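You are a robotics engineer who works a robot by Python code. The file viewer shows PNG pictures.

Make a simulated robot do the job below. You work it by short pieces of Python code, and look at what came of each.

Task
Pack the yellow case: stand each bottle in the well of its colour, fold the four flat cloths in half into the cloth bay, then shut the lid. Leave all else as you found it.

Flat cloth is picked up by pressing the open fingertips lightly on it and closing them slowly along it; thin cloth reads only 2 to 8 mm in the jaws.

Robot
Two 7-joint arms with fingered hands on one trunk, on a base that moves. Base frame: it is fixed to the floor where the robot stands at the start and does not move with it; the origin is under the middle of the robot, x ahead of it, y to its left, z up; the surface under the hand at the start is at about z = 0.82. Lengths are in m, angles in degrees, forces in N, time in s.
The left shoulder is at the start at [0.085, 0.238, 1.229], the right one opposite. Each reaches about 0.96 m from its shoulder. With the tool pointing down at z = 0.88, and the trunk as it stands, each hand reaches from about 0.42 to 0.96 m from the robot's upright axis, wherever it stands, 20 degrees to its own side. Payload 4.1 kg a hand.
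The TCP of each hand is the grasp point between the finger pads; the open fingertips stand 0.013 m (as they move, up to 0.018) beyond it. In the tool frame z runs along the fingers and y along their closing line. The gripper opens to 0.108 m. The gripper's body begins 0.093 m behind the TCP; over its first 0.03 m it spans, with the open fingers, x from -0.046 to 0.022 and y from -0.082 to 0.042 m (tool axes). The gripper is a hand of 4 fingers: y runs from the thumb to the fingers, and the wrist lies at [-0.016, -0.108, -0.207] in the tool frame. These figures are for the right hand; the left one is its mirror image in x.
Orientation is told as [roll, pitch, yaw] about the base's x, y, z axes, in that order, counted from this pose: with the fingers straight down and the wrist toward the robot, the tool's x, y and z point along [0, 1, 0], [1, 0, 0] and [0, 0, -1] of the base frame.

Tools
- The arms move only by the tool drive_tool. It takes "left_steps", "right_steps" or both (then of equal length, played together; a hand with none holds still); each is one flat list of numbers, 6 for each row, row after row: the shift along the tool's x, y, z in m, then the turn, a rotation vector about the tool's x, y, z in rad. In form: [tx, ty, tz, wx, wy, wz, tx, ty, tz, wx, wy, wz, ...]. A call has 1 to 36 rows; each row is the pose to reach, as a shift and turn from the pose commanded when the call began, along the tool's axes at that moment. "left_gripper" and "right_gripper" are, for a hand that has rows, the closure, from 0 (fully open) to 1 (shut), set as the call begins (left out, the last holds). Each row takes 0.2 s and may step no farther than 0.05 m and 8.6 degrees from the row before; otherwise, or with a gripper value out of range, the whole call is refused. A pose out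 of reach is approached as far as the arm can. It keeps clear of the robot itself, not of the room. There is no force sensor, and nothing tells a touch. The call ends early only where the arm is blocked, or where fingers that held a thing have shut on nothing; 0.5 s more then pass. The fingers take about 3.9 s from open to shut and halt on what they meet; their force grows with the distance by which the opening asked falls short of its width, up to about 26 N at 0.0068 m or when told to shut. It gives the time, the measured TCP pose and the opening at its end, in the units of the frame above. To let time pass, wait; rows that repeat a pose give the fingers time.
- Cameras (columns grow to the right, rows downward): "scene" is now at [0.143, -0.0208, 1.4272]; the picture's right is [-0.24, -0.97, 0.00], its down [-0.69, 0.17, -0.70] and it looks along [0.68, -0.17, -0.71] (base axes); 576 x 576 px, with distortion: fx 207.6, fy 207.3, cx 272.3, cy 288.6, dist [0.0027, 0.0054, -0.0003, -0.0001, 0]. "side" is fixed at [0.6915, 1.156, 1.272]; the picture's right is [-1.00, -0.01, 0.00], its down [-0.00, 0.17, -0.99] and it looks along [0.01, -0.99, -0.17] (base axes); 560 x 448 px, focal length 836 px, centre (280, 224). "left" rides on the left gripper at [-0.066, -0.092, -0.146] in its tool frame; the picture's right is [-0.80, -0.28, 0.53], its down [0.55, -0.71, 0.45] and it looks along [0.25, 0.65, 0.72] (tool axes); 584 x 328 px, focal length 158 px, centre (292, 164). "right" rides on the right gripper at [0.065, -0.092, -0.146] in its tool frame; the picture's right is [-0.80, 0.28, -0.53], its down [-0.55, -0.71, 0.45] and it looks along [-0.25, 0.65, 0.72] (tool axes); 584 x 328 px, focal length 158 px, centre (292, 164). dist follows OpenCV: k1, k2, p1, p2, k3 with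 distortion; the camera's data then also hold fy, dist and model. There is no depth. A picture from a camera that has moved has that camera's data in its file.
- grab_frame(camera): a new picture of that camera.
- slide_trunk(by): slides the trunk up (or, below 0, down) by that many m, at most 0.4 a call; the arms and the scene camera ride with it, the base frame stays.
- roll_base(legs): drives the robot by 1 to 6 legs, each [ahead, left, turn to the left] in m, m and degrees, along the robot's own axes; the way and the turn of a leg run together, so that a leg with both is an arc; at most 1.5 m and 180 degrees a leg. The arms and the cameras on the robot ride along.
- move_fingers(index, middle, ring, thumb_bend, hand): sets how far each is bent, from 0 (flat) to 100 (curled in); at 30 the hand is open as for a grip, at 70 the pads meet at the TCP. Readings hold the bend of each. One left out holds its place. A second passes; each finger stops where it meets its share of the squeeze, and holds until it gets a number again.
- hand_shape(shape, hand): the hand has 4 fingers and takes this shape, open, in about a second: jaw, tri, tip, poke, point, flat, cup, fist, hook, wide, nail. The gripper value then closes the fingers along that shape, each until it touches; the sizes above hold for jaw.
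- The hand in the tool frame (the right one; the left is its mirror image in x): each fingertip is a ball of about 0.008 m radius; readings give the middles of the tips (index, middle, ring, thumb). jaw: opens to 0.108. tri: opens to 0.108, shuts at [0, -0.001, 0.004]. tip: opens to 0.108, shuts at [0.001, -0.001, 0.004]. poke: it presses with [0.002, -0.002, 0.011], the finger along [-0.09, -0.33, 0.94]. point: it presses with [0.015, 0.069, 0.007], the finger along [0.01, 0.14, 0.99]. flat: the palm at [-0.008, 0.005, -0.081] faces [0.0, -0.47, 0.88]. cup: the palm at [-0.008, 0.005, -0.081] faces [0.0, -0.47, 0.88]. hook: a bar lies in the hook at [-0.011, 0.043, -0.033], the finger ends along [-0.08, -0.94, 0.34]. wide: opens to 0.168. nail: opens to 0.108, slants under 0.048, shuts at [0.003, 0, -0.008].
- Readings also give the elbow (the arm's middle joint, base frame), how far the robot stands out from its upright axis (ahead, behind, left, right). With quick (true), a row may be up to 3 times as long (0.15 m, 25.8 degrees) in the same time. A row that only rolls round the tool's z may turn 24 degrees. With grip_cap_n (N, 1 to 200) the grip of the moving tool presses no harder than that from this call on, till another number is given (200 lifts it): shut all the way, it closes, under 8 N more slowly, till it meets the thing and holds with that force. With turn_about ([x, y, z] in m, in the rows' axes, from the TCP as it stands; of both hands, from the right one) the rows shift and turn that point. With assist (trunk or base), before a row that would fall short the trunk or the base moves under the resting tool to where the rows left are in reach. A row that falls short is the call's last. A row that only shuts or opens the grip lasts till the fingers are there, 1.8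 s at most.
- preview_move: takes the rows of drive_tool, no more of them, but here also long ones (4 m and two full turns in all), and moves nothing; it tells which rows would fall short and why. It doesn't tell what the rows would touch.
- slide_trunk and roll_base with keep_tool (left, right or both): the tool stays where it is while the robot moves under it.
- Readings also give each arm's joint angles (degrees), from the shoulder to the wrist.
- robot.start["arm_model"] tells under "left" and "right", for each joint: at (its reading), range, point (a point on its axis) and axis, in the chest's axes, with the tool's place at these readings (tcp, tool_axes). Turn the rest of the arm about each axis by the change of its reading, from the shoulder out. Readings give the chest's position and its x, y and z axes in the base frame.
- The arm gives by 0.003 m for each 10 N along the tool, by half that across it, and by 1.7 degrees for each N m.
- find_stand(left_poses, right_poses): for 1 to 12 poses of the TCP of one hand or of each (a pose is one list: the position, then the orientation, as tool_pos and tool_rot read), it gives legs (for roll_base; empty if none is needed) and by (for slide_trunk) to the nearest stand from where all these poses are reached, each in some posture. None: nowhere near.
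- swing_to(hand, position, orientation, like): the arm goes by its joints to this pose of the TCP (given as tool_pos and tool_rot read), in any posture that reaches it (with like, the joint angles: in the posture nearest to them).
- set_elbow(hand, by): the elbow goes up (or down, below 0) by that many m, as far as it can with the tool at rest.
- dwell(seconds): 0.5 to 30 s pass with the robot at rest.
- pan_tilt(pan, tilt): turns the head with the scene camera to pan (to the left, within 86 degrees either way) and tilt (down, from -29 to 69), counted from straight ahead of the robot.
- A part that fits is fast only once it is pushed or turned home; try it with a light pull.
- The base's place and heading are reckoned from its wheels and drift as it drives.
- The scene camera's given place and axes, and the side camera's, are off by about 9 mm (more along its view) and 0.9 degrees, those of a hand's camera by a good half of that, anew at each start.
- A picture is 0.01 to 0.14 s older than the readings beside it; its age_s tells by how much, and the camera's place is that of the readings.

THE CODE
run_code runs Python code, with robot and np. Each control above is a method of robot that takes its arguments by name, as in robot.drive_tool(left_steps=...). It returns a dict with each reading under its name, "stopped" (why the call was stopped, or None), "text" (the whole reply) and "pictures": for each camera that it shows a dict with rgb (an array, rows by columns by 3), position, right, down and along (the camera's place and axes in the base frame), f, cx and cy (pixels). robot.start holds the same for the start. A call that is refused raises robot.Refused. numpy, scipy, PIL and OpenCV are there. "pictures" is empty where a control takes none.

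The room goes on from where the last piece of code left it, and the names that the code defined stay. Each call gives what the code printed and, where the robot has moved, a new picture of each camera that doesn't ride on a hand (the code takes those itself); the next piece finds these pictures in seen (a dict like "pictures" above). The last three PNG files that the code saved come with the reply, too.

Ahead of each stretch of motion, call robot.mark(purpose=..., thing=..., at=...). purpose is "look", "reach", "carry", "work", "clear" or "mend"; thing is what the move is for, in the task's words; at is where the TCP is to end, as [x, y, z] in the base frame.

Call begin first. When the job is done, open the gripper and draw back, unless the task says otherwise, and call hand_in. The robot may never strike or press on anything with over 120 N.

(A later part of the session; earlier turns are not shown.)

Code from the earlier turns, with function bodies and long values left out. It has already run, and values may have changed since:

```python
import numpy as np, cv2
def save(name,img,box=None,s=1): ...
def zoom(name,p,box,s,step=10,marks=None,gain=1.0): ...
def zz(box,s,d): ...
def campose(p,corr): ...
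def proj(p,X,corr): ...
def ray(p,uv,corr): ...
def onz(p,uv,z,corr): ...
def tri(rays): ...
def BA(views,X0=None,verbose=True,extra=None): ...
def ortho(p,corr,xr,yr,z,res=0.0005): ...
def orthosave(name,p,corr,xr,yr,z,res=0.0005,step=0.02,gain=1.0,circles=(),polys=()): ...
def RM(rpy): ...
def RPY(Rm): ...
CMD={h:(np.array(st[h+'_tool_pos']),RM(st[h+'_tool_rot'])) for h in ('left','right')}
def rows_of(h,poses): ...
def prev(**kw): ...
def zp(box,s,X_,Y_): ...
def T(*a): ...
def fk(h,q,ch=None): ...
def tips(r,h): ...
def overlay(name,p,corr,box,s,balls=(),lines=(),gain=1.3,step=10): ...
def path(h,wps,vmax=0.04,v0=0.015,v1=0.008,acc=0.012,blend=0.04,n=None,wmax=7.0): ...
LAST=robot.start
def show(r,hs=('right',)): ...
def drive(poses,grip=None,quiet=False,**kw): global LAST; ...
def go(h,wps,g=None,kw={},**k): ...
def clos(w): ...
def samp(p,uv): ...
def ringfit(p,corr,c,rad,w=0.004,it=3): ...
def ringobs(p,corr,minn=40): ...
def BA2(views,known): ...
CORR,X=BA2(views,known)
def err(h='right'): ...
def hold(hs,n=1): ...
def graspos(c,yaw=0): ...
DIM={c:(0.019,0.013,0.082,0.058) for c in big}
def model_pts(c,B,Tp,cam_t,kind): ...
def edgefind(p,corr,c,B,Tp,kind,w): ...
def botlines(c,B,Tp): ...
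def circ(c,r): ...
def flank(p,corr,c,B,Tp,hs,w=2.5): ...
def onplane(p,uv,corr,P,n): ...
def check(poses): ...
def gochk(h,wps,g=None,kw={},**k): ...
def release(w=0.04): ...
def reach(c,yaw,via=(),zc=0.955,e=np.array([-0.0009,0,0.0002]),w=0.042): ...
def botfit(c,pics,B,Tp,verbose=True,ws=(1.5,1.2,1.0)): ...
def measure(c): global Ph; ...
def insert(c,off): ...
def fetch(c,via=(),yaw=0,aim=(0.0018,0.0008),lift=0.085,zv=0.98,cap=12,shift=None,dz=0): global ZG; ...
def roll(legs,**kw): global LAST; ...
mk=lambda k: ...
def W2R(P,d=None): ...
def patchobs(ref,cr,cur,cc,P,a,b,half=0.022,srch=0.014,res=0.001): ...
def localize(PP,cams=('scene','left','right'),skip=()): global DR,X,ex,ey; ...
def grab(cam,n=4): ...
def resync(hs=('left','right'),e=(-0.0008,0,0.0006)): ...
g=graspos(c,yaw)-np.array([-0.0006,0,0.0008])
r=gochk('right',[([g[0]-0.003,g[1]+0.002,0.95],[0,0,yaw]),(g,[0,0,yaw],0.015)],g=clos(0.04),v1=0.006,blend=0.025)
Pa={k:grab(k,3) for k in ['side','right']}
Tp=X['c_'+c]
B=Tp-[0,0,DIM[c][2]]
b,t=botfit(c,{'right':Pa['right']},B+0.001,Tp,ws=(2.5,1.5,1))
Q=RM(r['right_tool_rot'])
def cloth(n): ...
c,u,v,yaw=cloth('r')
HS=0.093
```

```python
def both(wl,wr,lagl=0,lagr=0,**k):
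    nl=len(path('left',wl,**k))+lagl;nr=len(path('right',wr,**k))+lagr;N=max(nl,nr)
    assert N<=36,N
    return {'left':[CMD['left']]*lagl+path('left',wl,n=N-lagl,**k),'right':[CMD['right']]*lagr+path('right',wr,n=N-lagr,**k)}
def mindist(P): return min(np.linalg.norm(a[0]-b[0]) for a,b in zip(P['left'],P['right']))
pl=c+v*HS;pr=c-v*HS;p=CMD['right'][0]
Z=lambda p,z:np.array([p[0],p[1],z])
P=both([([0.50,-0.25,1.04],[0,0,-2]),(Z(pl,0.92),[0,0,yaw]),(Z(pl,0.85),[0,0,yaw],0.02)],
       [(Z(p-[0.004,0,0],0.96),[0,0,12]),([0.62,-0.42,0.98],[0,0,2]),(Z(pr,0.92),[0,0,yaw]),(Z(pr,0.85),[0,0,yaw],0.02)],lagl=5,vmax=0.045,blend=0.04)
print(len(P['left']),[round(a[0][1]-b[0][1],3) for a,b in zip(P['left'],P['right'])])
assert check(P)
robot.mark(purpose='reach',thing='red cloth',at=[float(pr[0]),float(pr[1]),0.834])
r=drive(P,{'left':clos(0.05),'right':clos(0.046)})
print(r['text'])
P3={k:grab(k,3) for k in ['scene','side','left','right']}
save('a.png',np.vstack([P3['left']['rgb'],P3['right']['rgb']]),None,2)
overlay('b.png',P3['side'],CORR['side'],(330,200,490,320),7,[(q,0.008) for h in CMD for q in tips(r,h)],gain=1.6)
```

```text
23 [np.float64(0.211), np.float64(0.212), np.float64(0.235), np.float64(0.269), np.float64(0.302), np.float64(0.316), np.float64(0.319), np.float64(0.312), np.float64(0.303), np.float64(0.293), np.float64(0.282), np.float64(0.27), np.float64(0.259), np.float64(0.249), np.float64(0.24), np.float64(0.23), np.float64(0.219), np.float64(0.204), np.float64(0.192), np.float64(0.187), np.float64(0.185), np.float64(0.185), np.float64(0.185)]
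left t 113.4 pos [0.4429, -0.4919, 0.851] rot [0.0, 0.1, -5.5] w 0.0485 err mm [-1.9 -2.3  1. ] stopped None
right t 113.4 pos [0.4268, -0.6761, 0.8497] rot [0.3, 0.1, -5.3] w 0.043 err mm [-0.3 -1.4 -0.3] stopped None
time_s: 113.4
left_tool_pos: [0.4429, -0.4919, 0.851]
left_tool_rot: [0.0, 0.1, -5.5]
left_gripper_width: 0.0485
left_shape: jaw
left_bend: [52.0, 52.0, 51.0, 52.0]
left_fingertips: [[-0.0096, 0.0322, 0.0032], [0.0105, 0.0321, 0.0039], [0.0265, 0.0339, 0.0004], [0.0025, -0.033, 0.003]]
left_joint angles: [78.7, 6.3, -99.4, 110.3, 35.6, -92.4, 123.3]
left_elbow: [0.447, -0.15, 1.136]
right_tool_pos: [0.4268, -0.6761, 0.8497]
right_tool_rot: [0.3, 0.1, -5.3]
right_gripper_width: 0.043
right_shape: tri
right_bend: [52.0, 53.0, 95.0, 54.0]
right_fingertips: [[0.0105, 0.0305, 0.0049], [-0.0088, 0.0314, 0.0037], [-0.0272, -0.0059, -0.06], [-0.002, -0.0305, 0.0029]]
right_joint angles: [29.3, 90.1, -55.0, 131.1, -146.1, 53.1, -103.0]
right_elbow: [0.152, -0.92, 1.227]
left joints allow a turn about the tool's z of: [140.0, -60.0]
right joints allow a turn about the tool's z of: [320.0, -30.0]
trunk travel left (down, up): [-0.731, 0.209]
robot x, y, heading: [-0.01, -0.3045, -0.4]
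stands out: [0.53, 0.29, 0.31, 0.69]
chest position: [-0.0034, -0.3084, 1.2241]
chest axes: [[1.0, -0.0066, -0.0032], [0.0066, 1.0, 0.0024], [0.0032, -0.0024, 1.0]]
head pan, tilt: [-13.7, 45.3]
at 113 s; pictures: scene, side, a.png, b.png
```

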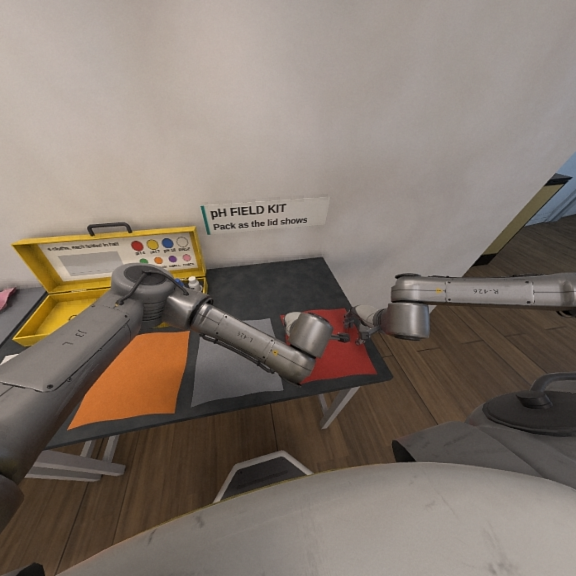

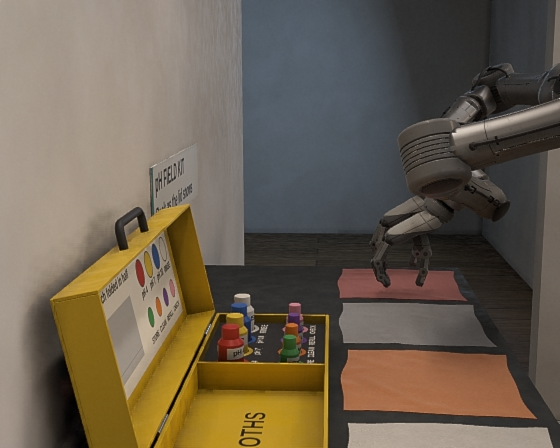

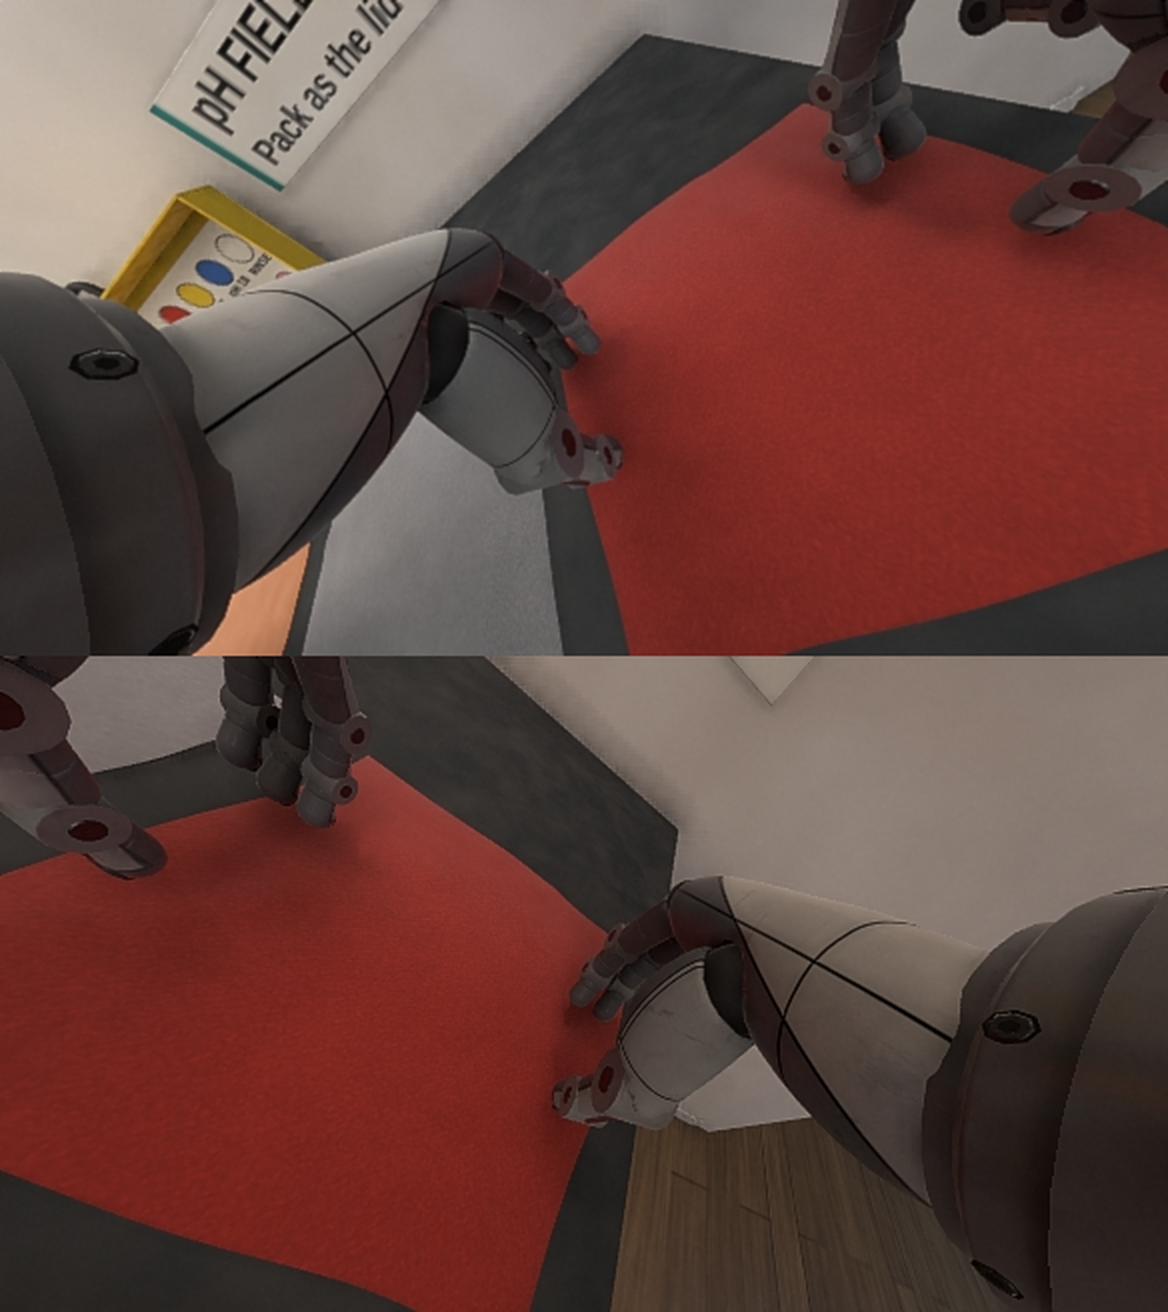

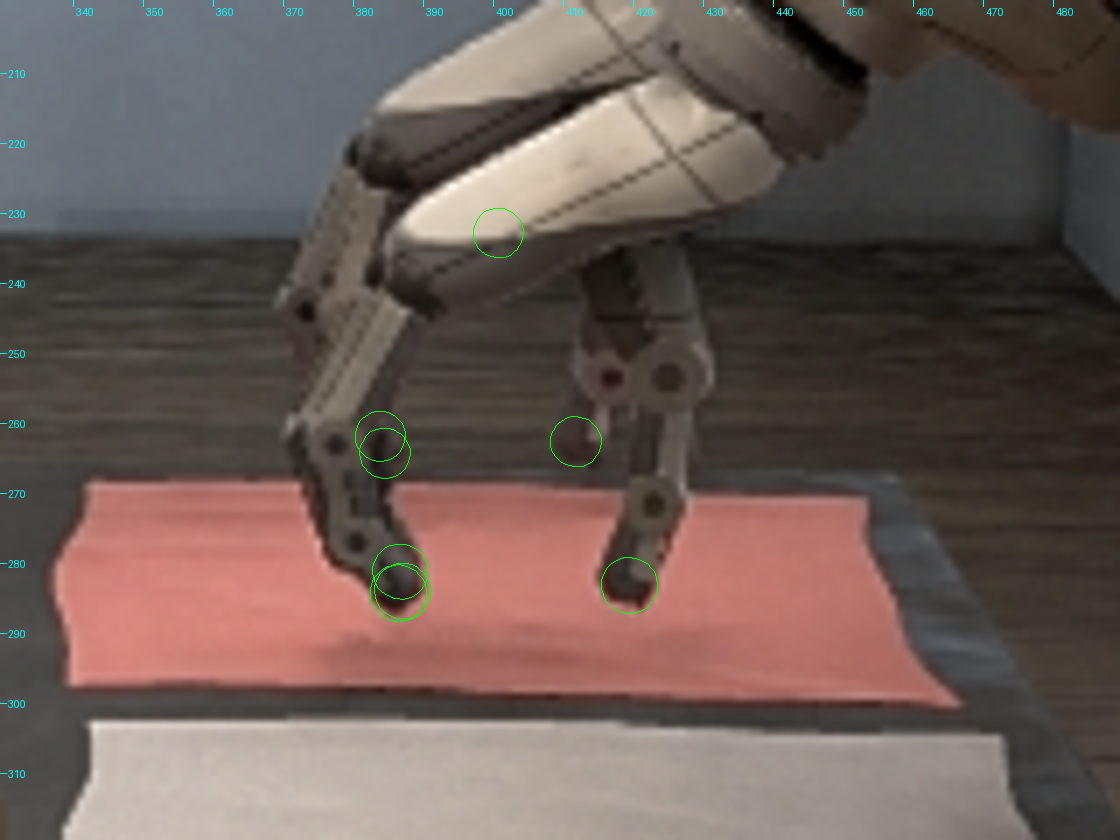

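```python
e0={h:err(h) for h in CMD}
P=both([(Z(pl,0.8332)-e0['left'],[0,0,yaw])],[(Z(pr,0.8332)-e0['right'],[0,0,yaw])],vmax=0.006,v0=0.006,v1=0.003)
r=drive(P)
print([err(h)-e0[h] for h in CMD],r['left_fingertips'],r['right_fingertips'])
def pics(name='a.png',n=2,s=2):
    PP={k:grab(k,n) for k in ['scene','side','left','right']}
    save(name,np.clip(np.vstack([PP['left']['rgb'],PP['right']['rgb']])*1.3,0,255),None,s);return PP
P3=pics()
```

```text
left t 114.7 pos [0.4449, -0.4891, 0.8335] rot [0.0, 0.1, -5.5] w 0.0485 err mm [-1.8 -1.9  1.3] stopped None
right t 114.7 pos [0.4271, -0.675, 0.8345] rot [0.4, 0.0, -5.4] w 0.043 err mm [-0.3 -1.7  1. ] stopped None
[array([0.0001, 0.0005, 0.0003]), array([-0.    , -0.0003,  0.0013])] [[-0.0096, 0.0322, 0.0032], [0.0105, 0.0321, 0.0039], [0.0265, 0.0339, 0.0004], [0.0025, -0.033, 0.003]] [[0.0105, 0.0305, 0.0049], [-0.0088, 0.0314, 0.0037], [-0.0272, -0.0059, -0.06], [-0.002, -0.0305, 0.0029]]
at 115 s; pictures: scene, side, a.png
```

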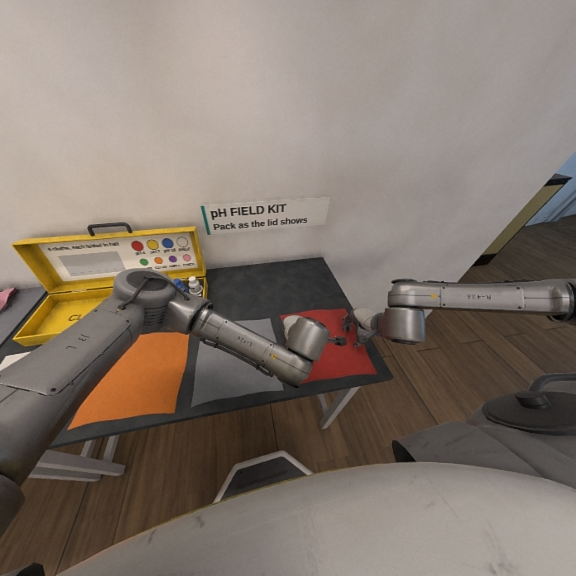

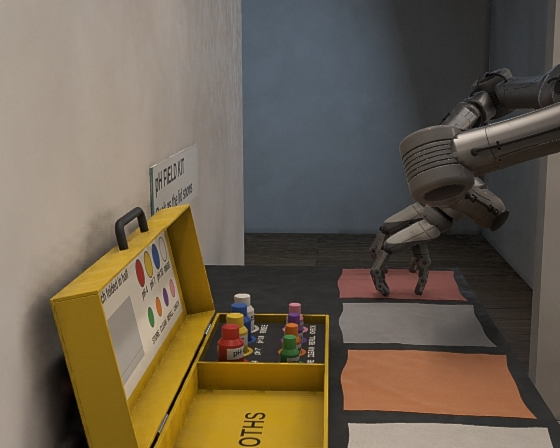

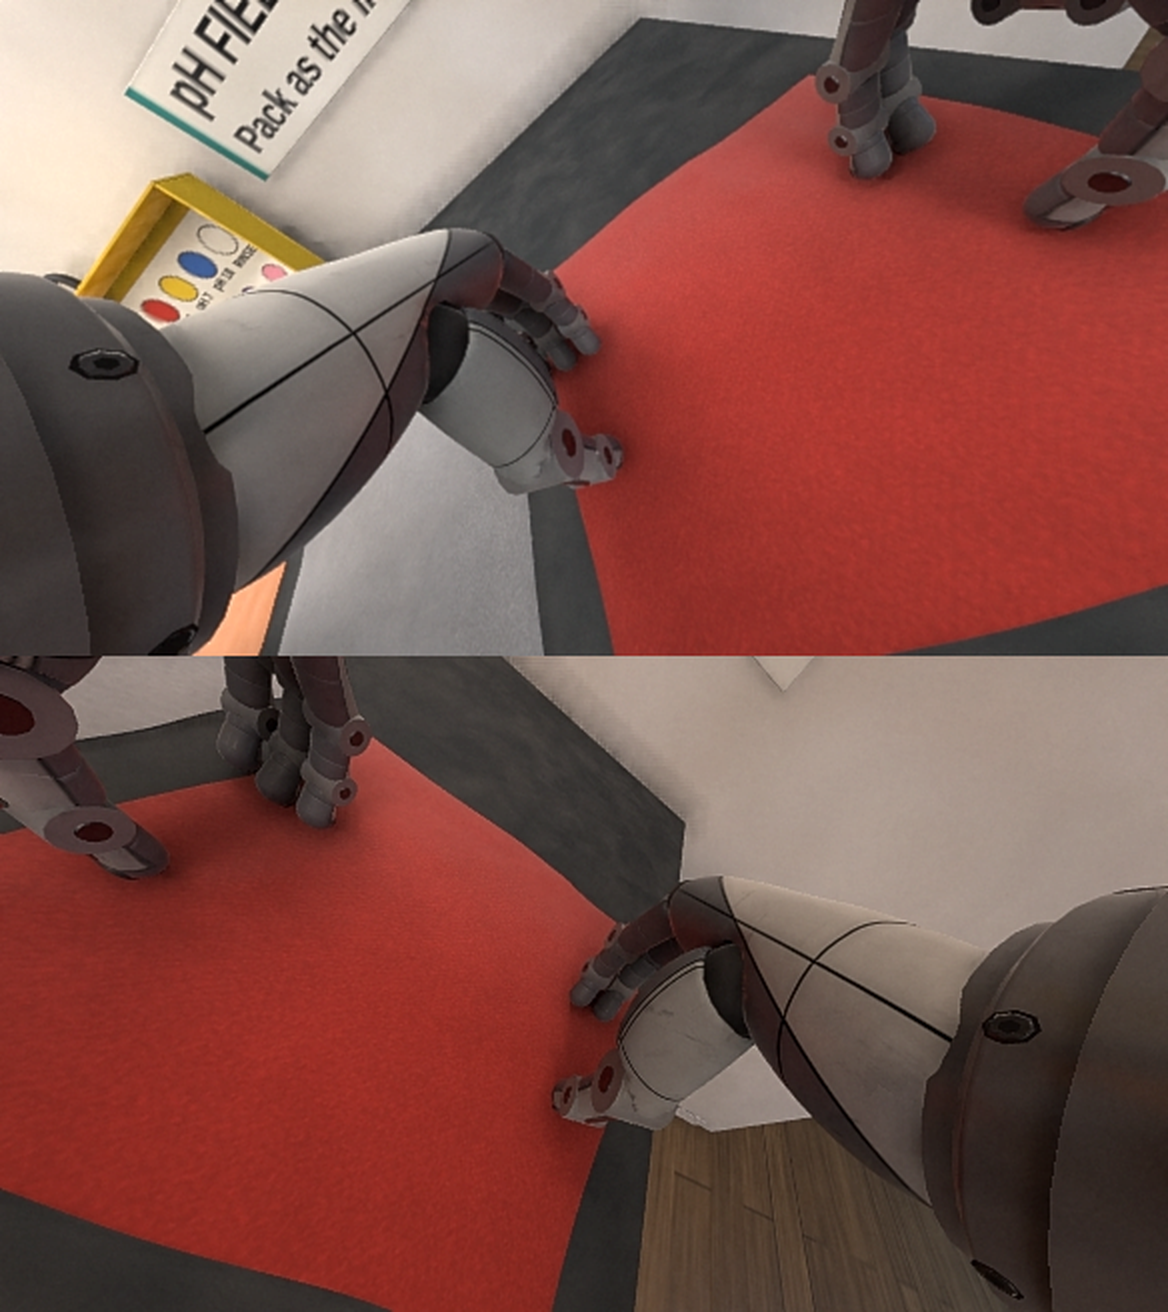

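```python
dz={'left':0.0025,'right':0.0015}
r=drive({h:[(CMD[h][0]-[0,0,dz[h]],CMD[h][1])] for h in CMD})
print([err(h)-e0[h] for h in CMD],r['left_fingertips'],r['right_fingertips'])
if min((err(h)-e0[h])[2] for h in CMD)>0.0012:
    robot.mark(purpose='work',thing='red cloth',at=[float(pr[0]),float(pr[1]),0.834])
    r=drive(hold(['left','right'],2),{'left':1,'right':1},grip_cap_n=18)
    print([err(h)-e0[h] for h in CMD],r['left_fingertips'],r['right_fingertips'])
P3=pics()
```

```text
left t 115.4 pos [0.4452, -0.4892, 0.8326] rot [0.0, -0.1, -5.5] w 0.0496 err mm [-1.5 -2.   2.9] stopped None
right t 115.4 pos [0.4276, -0.6744, 0.8337] rot [0.3, 0.1, -5.2] w 0.0478 err mm [ 0.2 -1.1  1.7] stopped None
[array([0.0004, 0.0004, 0.0019]), array([0.0005, 0.0003, 0.002 ])] [[-0.0096, 0.0322, 0.0032], [0.0105, 0.0321, 0.0039], [0.0265, 0.0339, 0.0004], [0.0025, -0.033, 0.003]] [[0.0089, 0.0312, 0.0042], [-0.0103, 0.0303, 0.0034], [-0.0272, -0.0059, -0.06], [-0.002, -0.0305, 0.0029]]
left t 118.9 pos [0.4448, -0.4888, 0.8326] rot [0.0, 0.1, -5.5] w 0.0132 err mm [-1.9 -1.6  2.9] stopped stopped in row 2 (right hand): the held thing left the tool; the commanded pose is now the measured one
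right t 118.9 pos [0.428, -0.6746, 0.8347] rot [0.3, 0.0, -5.3] w 0.0 err mm [ 0.6 -1.3  2.7] stopped stopped in row 2 (right hand): the held thing left the tool; the commanded pose is now the measured one
!! time_s: 118.9
left_tool_pos: [0.4448, -0.4888, 0.8326]
left_tool_rot: [0.0, 0.1, -5.5]
left_gripper_width: 0.0132
left_shape: jaw
left_bend: [66.0, 65.0, 65.0, 74.0]
left_fingertips: [[-0.0085, 0.0151, 0.0027], [0.0107, 0.0173, 0.0024], [0.0267, 0.0154, 0.0017], [-0.0033, 0.001, 0.0006]]
left_joint angles: [77.0, 6.1, -101.1, 108.8, 33.6, -91.1, 123.3]
left_elbow: [0.444, -0.147, 1.124]
right_tool_pos: [0.428, -0.6746, 0.8347]
right_tool_rot: [0.3, 0.0, -5.3]
right_gripper_width: 0.0
right_shape: tri
right_bend: [66.0, 70.0, 95.0, 70.0]
right_fingertips: [[0.0097, 0.0126, 0.0055], [-0.0091, 0.0078, 0.0042], [-0.0272, -0.0059, -0.06], [0.002, -0.0035, 0.005]]
right_joint angles: [28.2, 88.2, -55.4, 130.1, -148.4, 53.3, -102.5]
right_elbow: [0.155, -0.919, 1.214]
left joints allow a turn about the tool's z of: [150.0, -60.0]
right joints allow a turn about the tool's z of: [320.0, -30.0]
trunk travel left (down, up): [-0.731, 0.209]
robot x, y, heading: [-0.0099, -0.3045, -0.4]
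stands out: [0.53, 0.29, 0.31, 0.69]
chest position: [-0.0034, -0.3084, 1.2241]
chest axes: [[1.0, -0.0066, -0.0032], [0.0066, 1.0, 0.0024], [0.0032, -0.0024, 1.0]]
head pan, tilt: [-13.7, 45.3]
stopped in row 2 (right hand): the held thing left the tool; the commanded pose is now the measured one
[array([-0.    ,  0.0008,  0.0019]), array([0.0009, 0.0001, 0.003 ])] [[-0.0085, 0.0151, 0.0027], [0.0107, 0.0173, 0.0024], [0.0267, 0.0154, 0.0017], [-0.0033, 0.001, 0.0006]] [[0.0097, 0.0126, 0.0055], [-0.0091, 0.0078, 0.0042], [-0.0272, -0.0059, -0.06], [0.002, -0.0035, 0.005]]
at 119 s; pictures: scene, side, a.png
```

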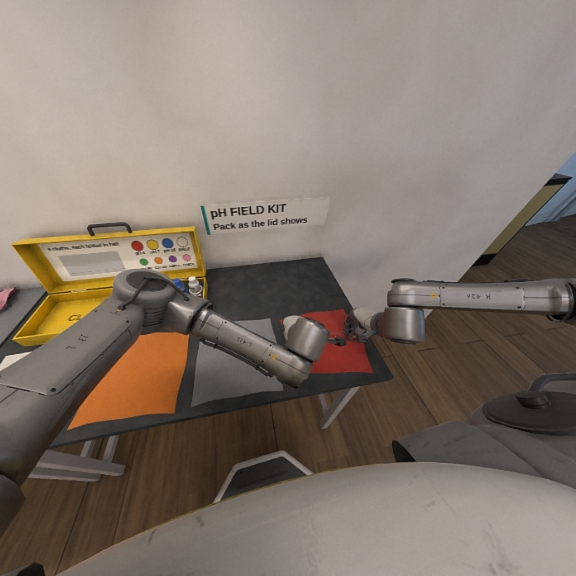

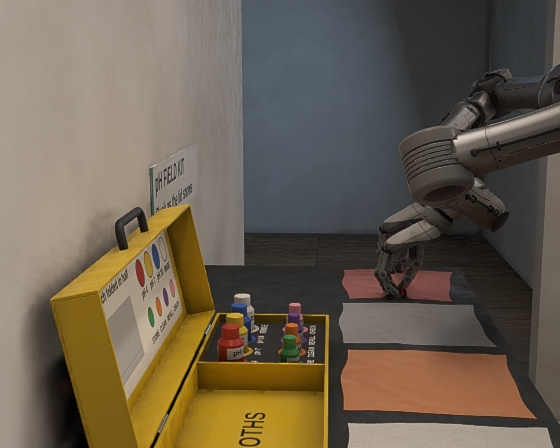

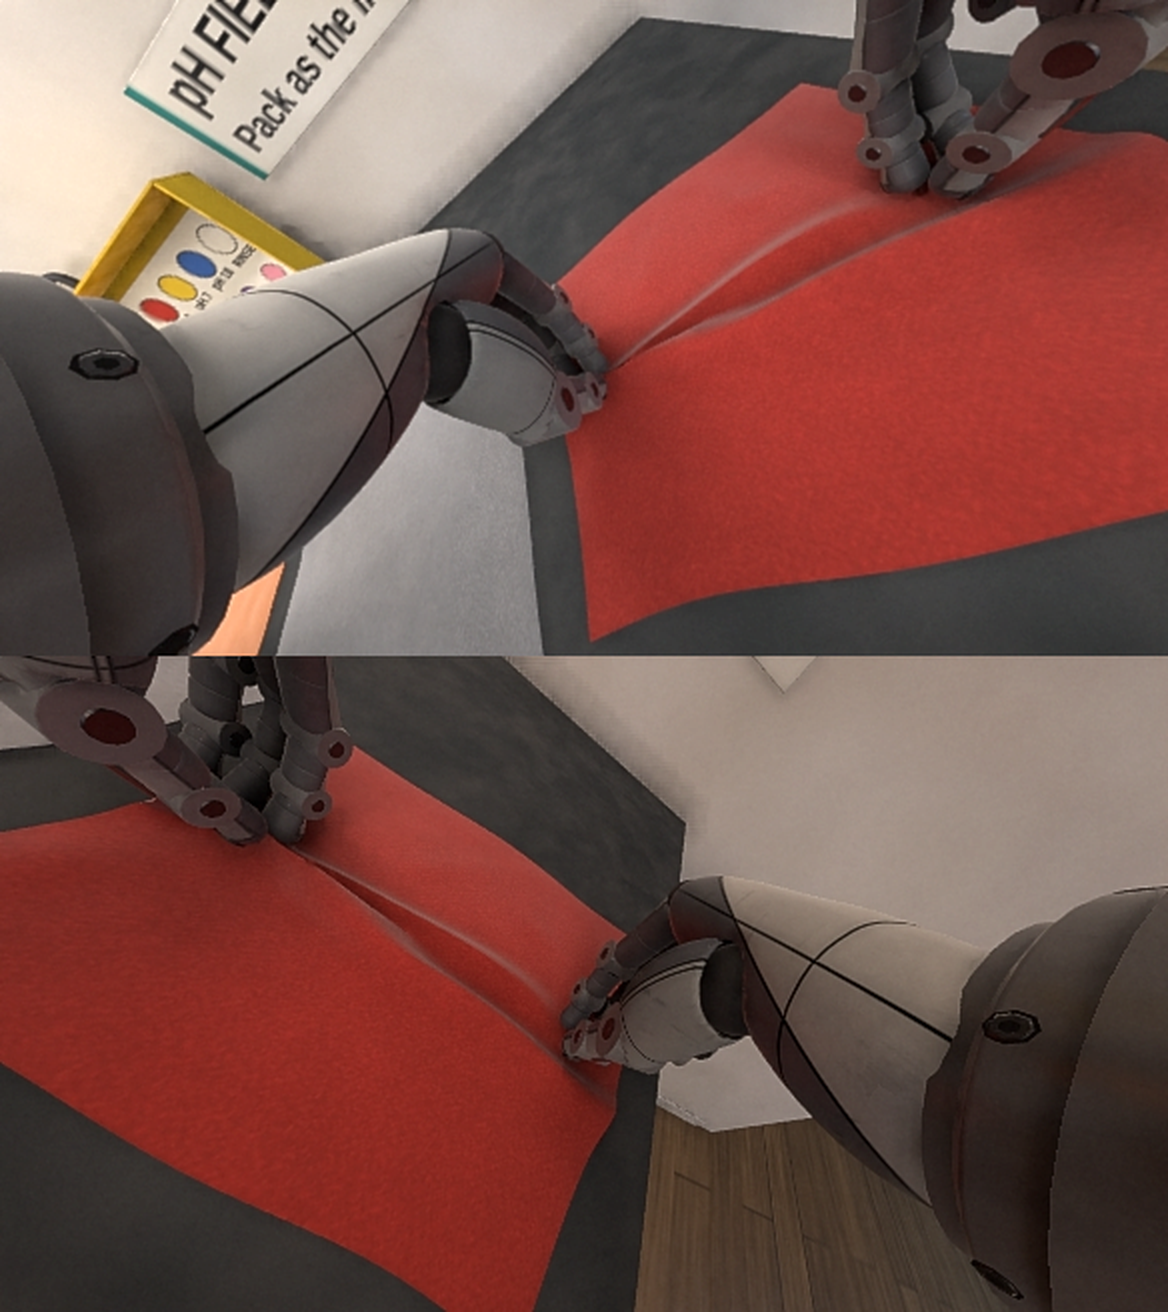

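```python
resync(e=(0,0,0))
P3={k:grab(k,6) for k in ['scene','side','left','right']}
zoom('a.png',P3['left'],(400,20,560,140),7,10,gain=1.8)
zoom('b.png',P3['right'],(50,20,210,140),7,10,gain=2.2)
zoom('c.png',P3['side'],(335,250,470,310),9,10,gain=1.6)
```

```text
at 119 s; pictures: a.png, b.png, c.png
```

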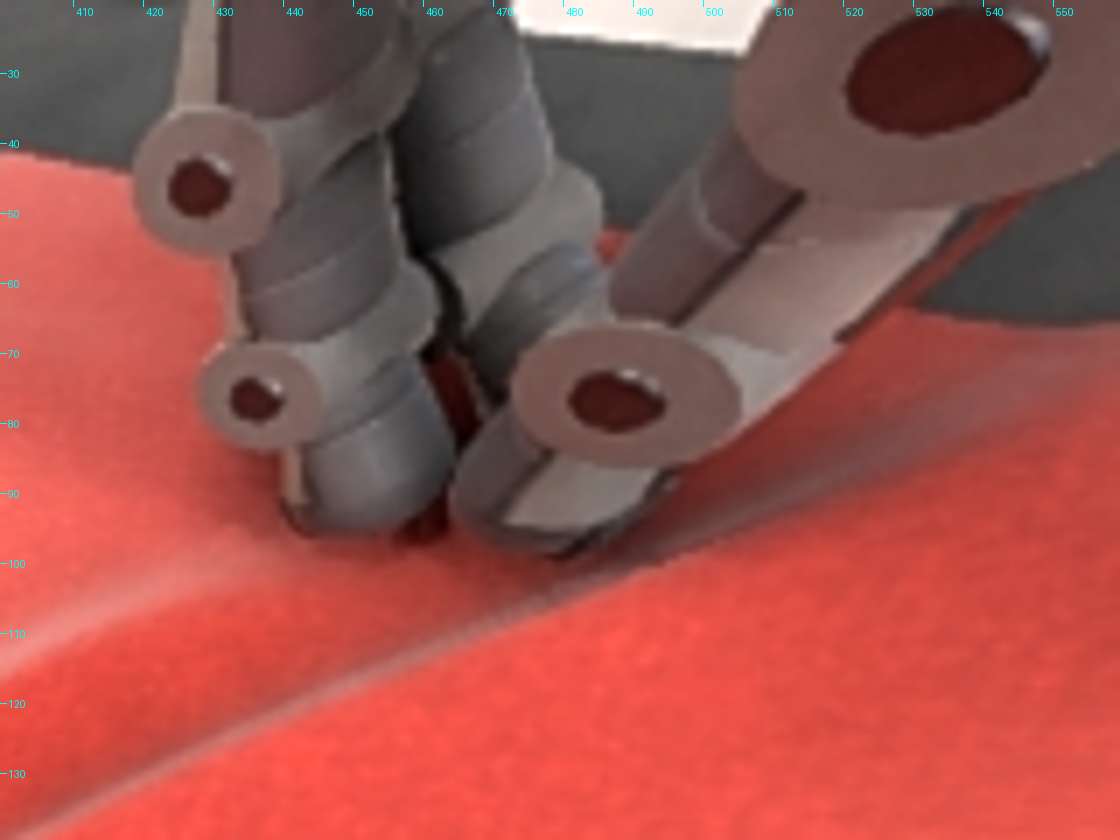

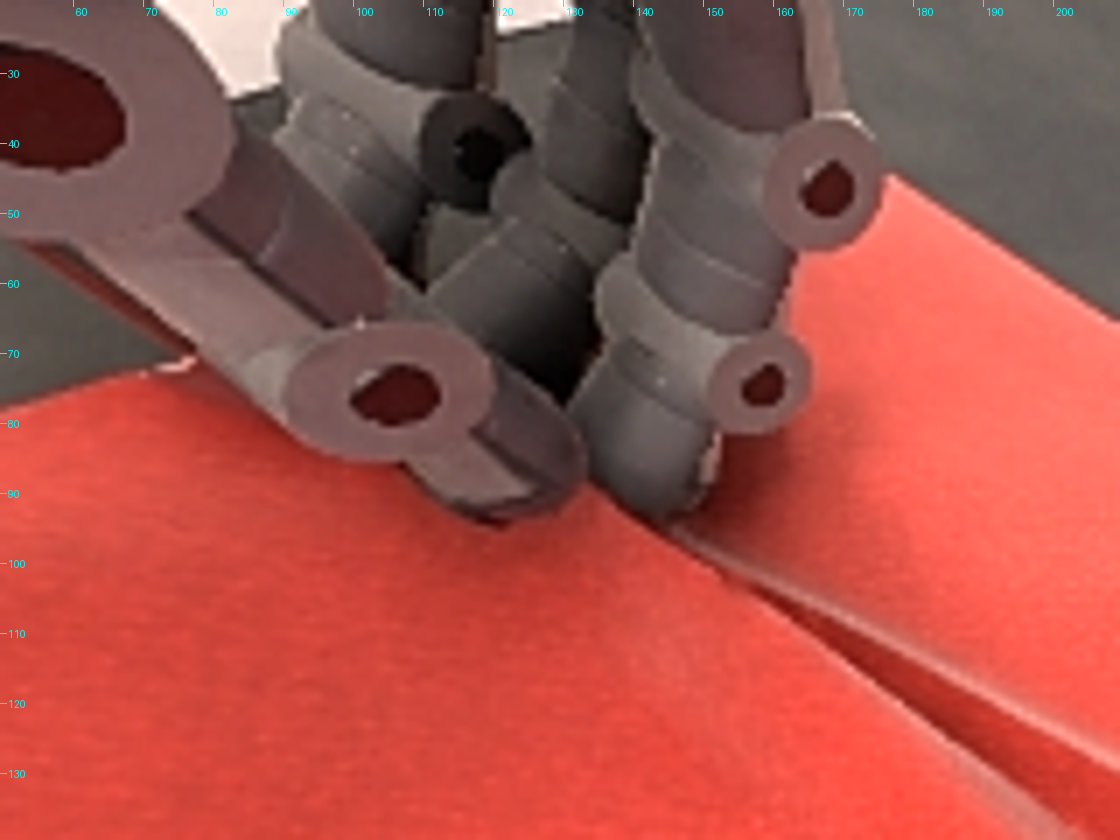

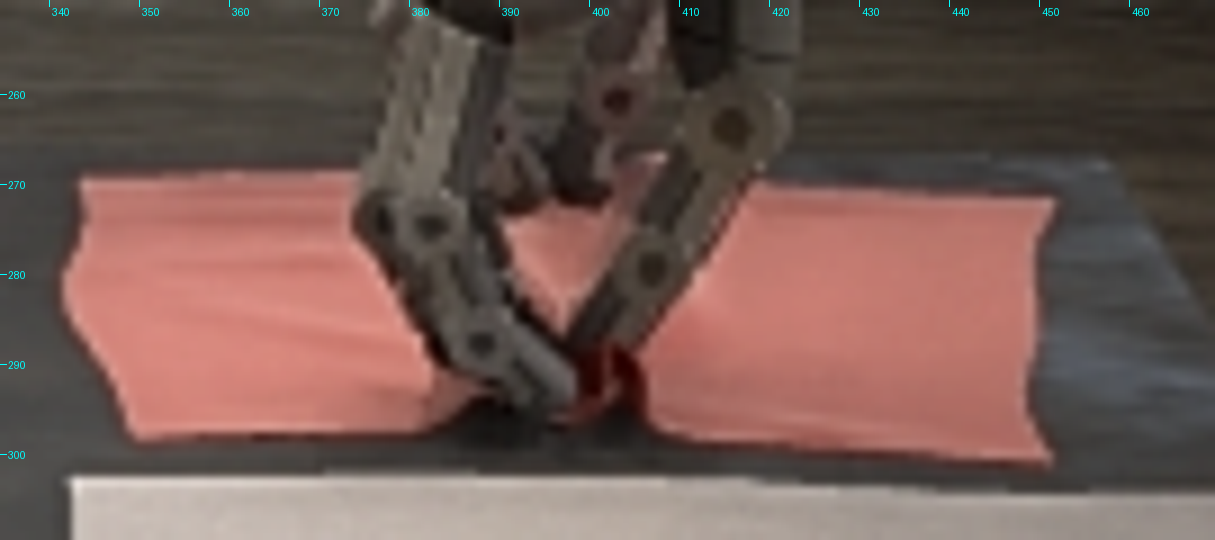

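```python
robot.mark(purpose='mend',thing='red cloth',at=[float(pr[0]),float(pr[1]),0.834])
P=both([(CMD['left'][0]+[0,0,0.02],CMD['left'][1])],[(CMD['right'][0]+[0,0,0.022],CMD['right'][1])],vmax=0.008,v0=0.005,v1=0.005)
r=drive(P)
r=robot.hand_shape(shape='jaw',hand='right');LAST=r
print(r['left_gripper_width'],r['left_fingertips'])
P3=pics()
zoom('c.png',P3['side'],(335,240,470,310),9,10,gain=1.6)
```

```text
left t 120.1 pos [0.4451, -0.4887, 0.8518] rot [0.0, 0.2, -5.5] w 0.0116 err mm [ 0.3  0.1 -0.8] stopped None
right t 120.1 pos [0.4272, -0.6742, 0.8558] rot [0.3, 0.1, -5.3] w 0.0 err mm [-0.8  0.4 -0.9] stopped None
0.0071 [[-0.009, 0.0151, 0.0043], [0.0092, 0.0145, 0.0014], [0.0272, 0.0129, 0.0002], [-0.003, 0.0033, 0.0003]]
at 121 s; pictures: scene, side, a.png, c.png
```

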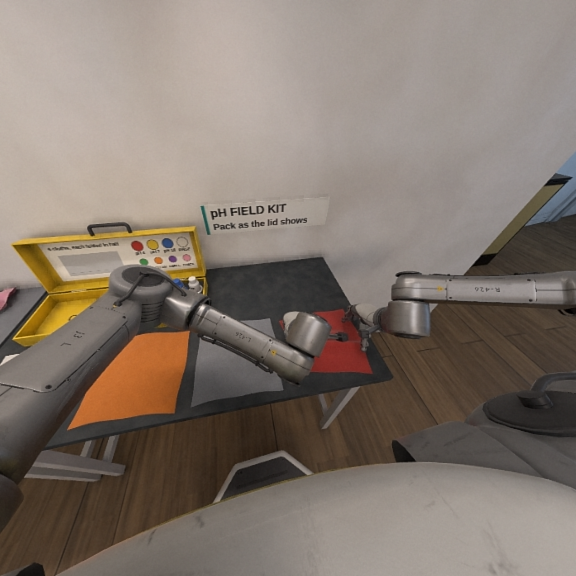

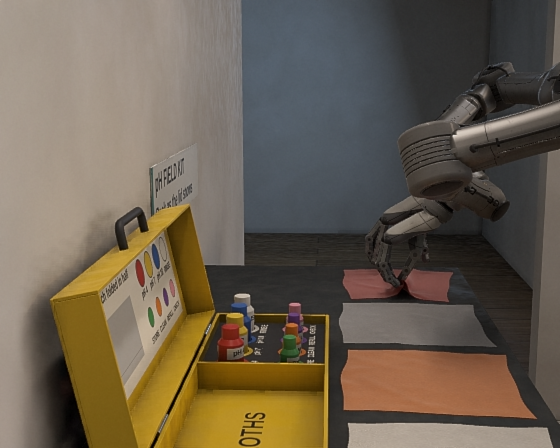

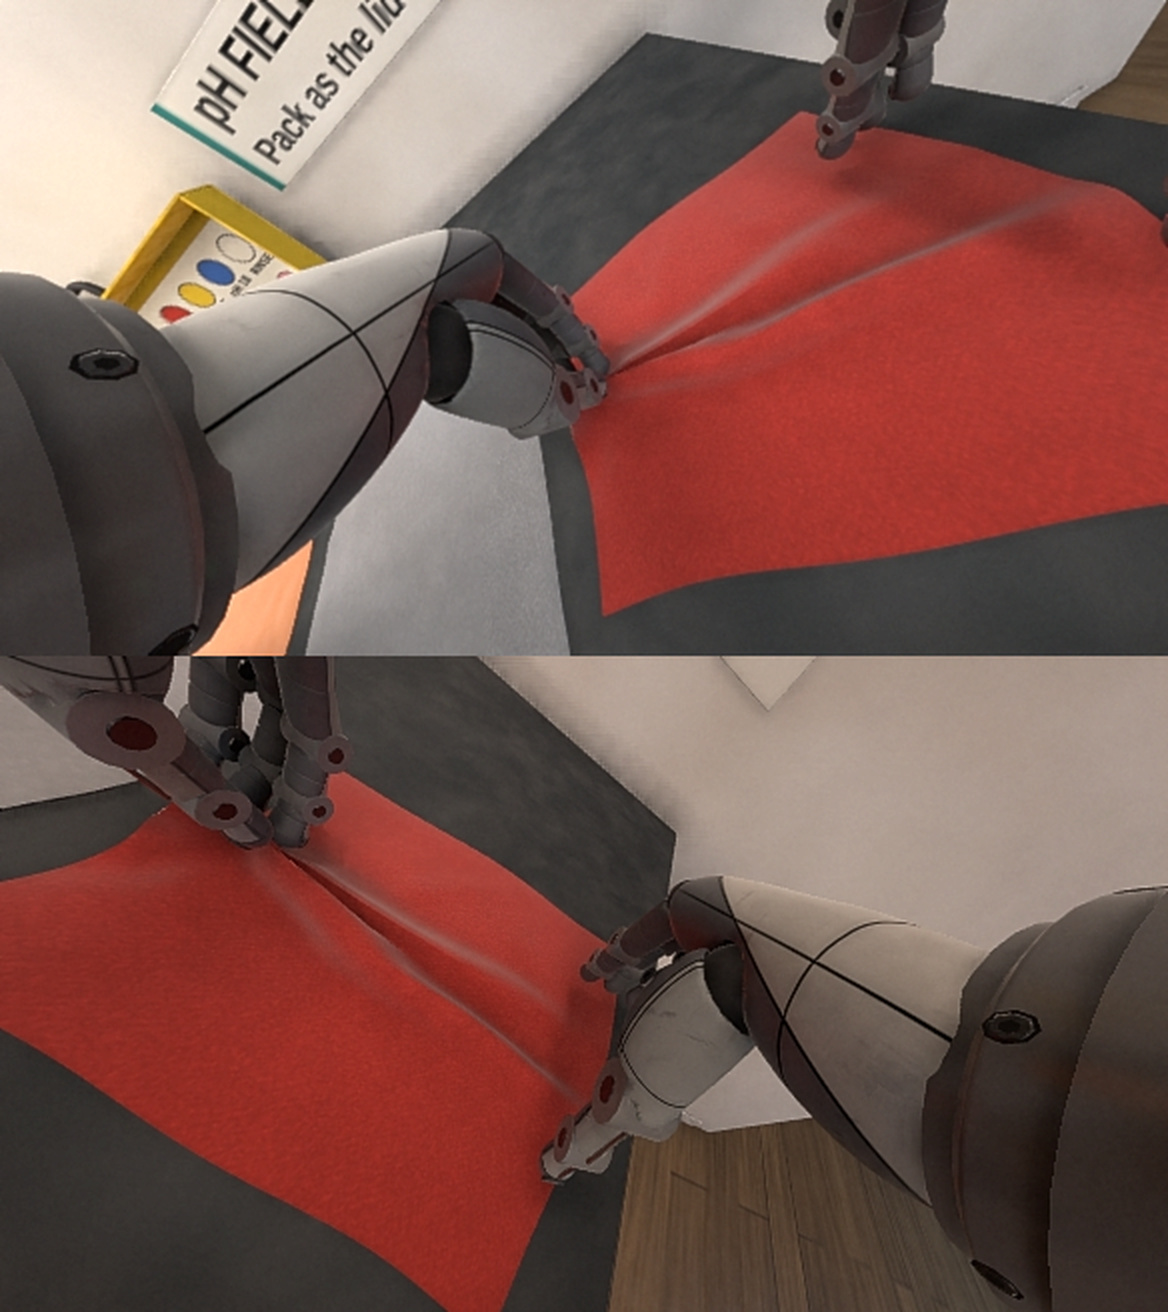

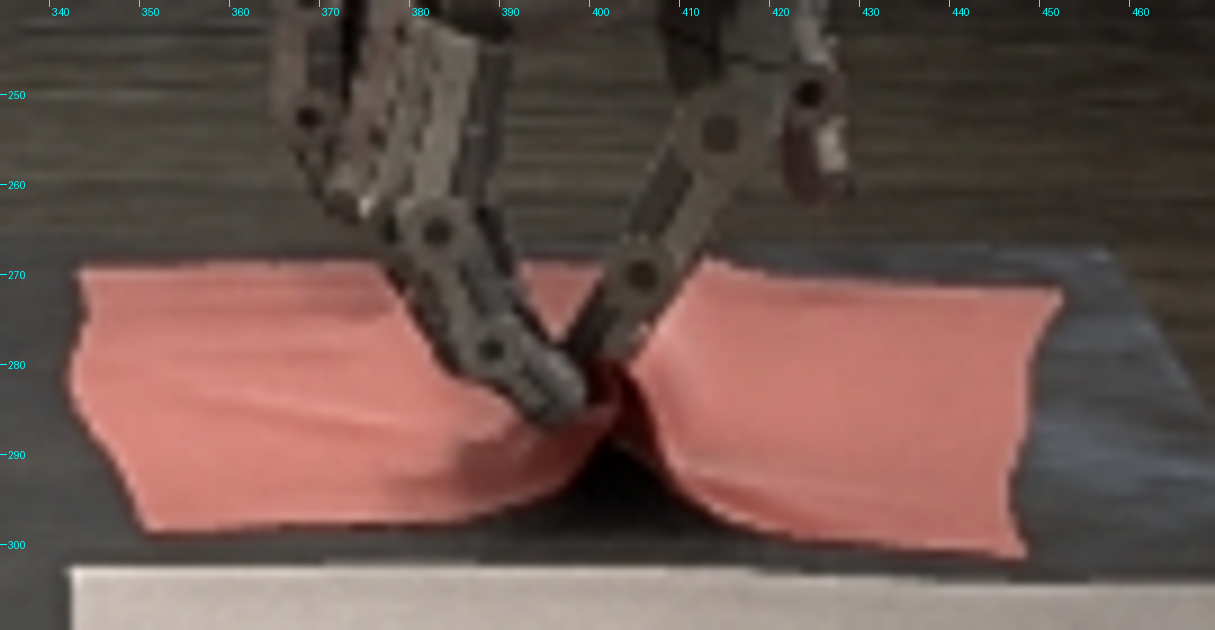

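```python
e0['right']=err('right');q=pr-v*0.004
r=go('right',[(Z(q,0.845)-e0['right'],[0,-0.6,yaw]),(Z(q,0.8322)-e0['right'],[0,-0.6,yaw])],g=clos(0.066),vmax=0.003,v0=0.002,v1=0.002)
print(err()-e0['right'],r['right_fingertips'])
r=drive(hold(['right'],2),{'right':1},grip_cap_n=18)
print(err()-e0['right'],r['right_fingertips'],r['left_gripper_width'])
P3=pics()
zoom('c.png',P3['side'],(335,240,470,310),9,10,gain=1.6)
```

```text
right t 123.3 pos [0.4274, -0.6791, 0.8338] rot [-0.2, -0.6, -5.3] w 0.0653 err mm [-0.  -0.2  0.5] stopped None
[ 0.0007 -0.0004  0.0016] [[0.009, 0.0403, 0.0043], [-0.0102, 0.0405, 0.0039], [-0.0265, 0.0403, 0.0008], [-0.0043, -0.041, 0.0027]]
right t 126.2 pos [0.4267, -0.6786, 0.8326] rot [-0.2, -0.7, -5.3] w 0.019 err mm [-0.7  0.3 -0.7] stopped None
[-0.      0.0001  0.0004] [[0.0084, 0.0115, 0.0018], [-0.0102, 0.0116, 0.0033], [-0.0265, 0.0137, 0.0001], [0.0015, -0.0041, -0.0021]] 0.0
at 126 s; pictures: scene, side, a.png, c.png
```

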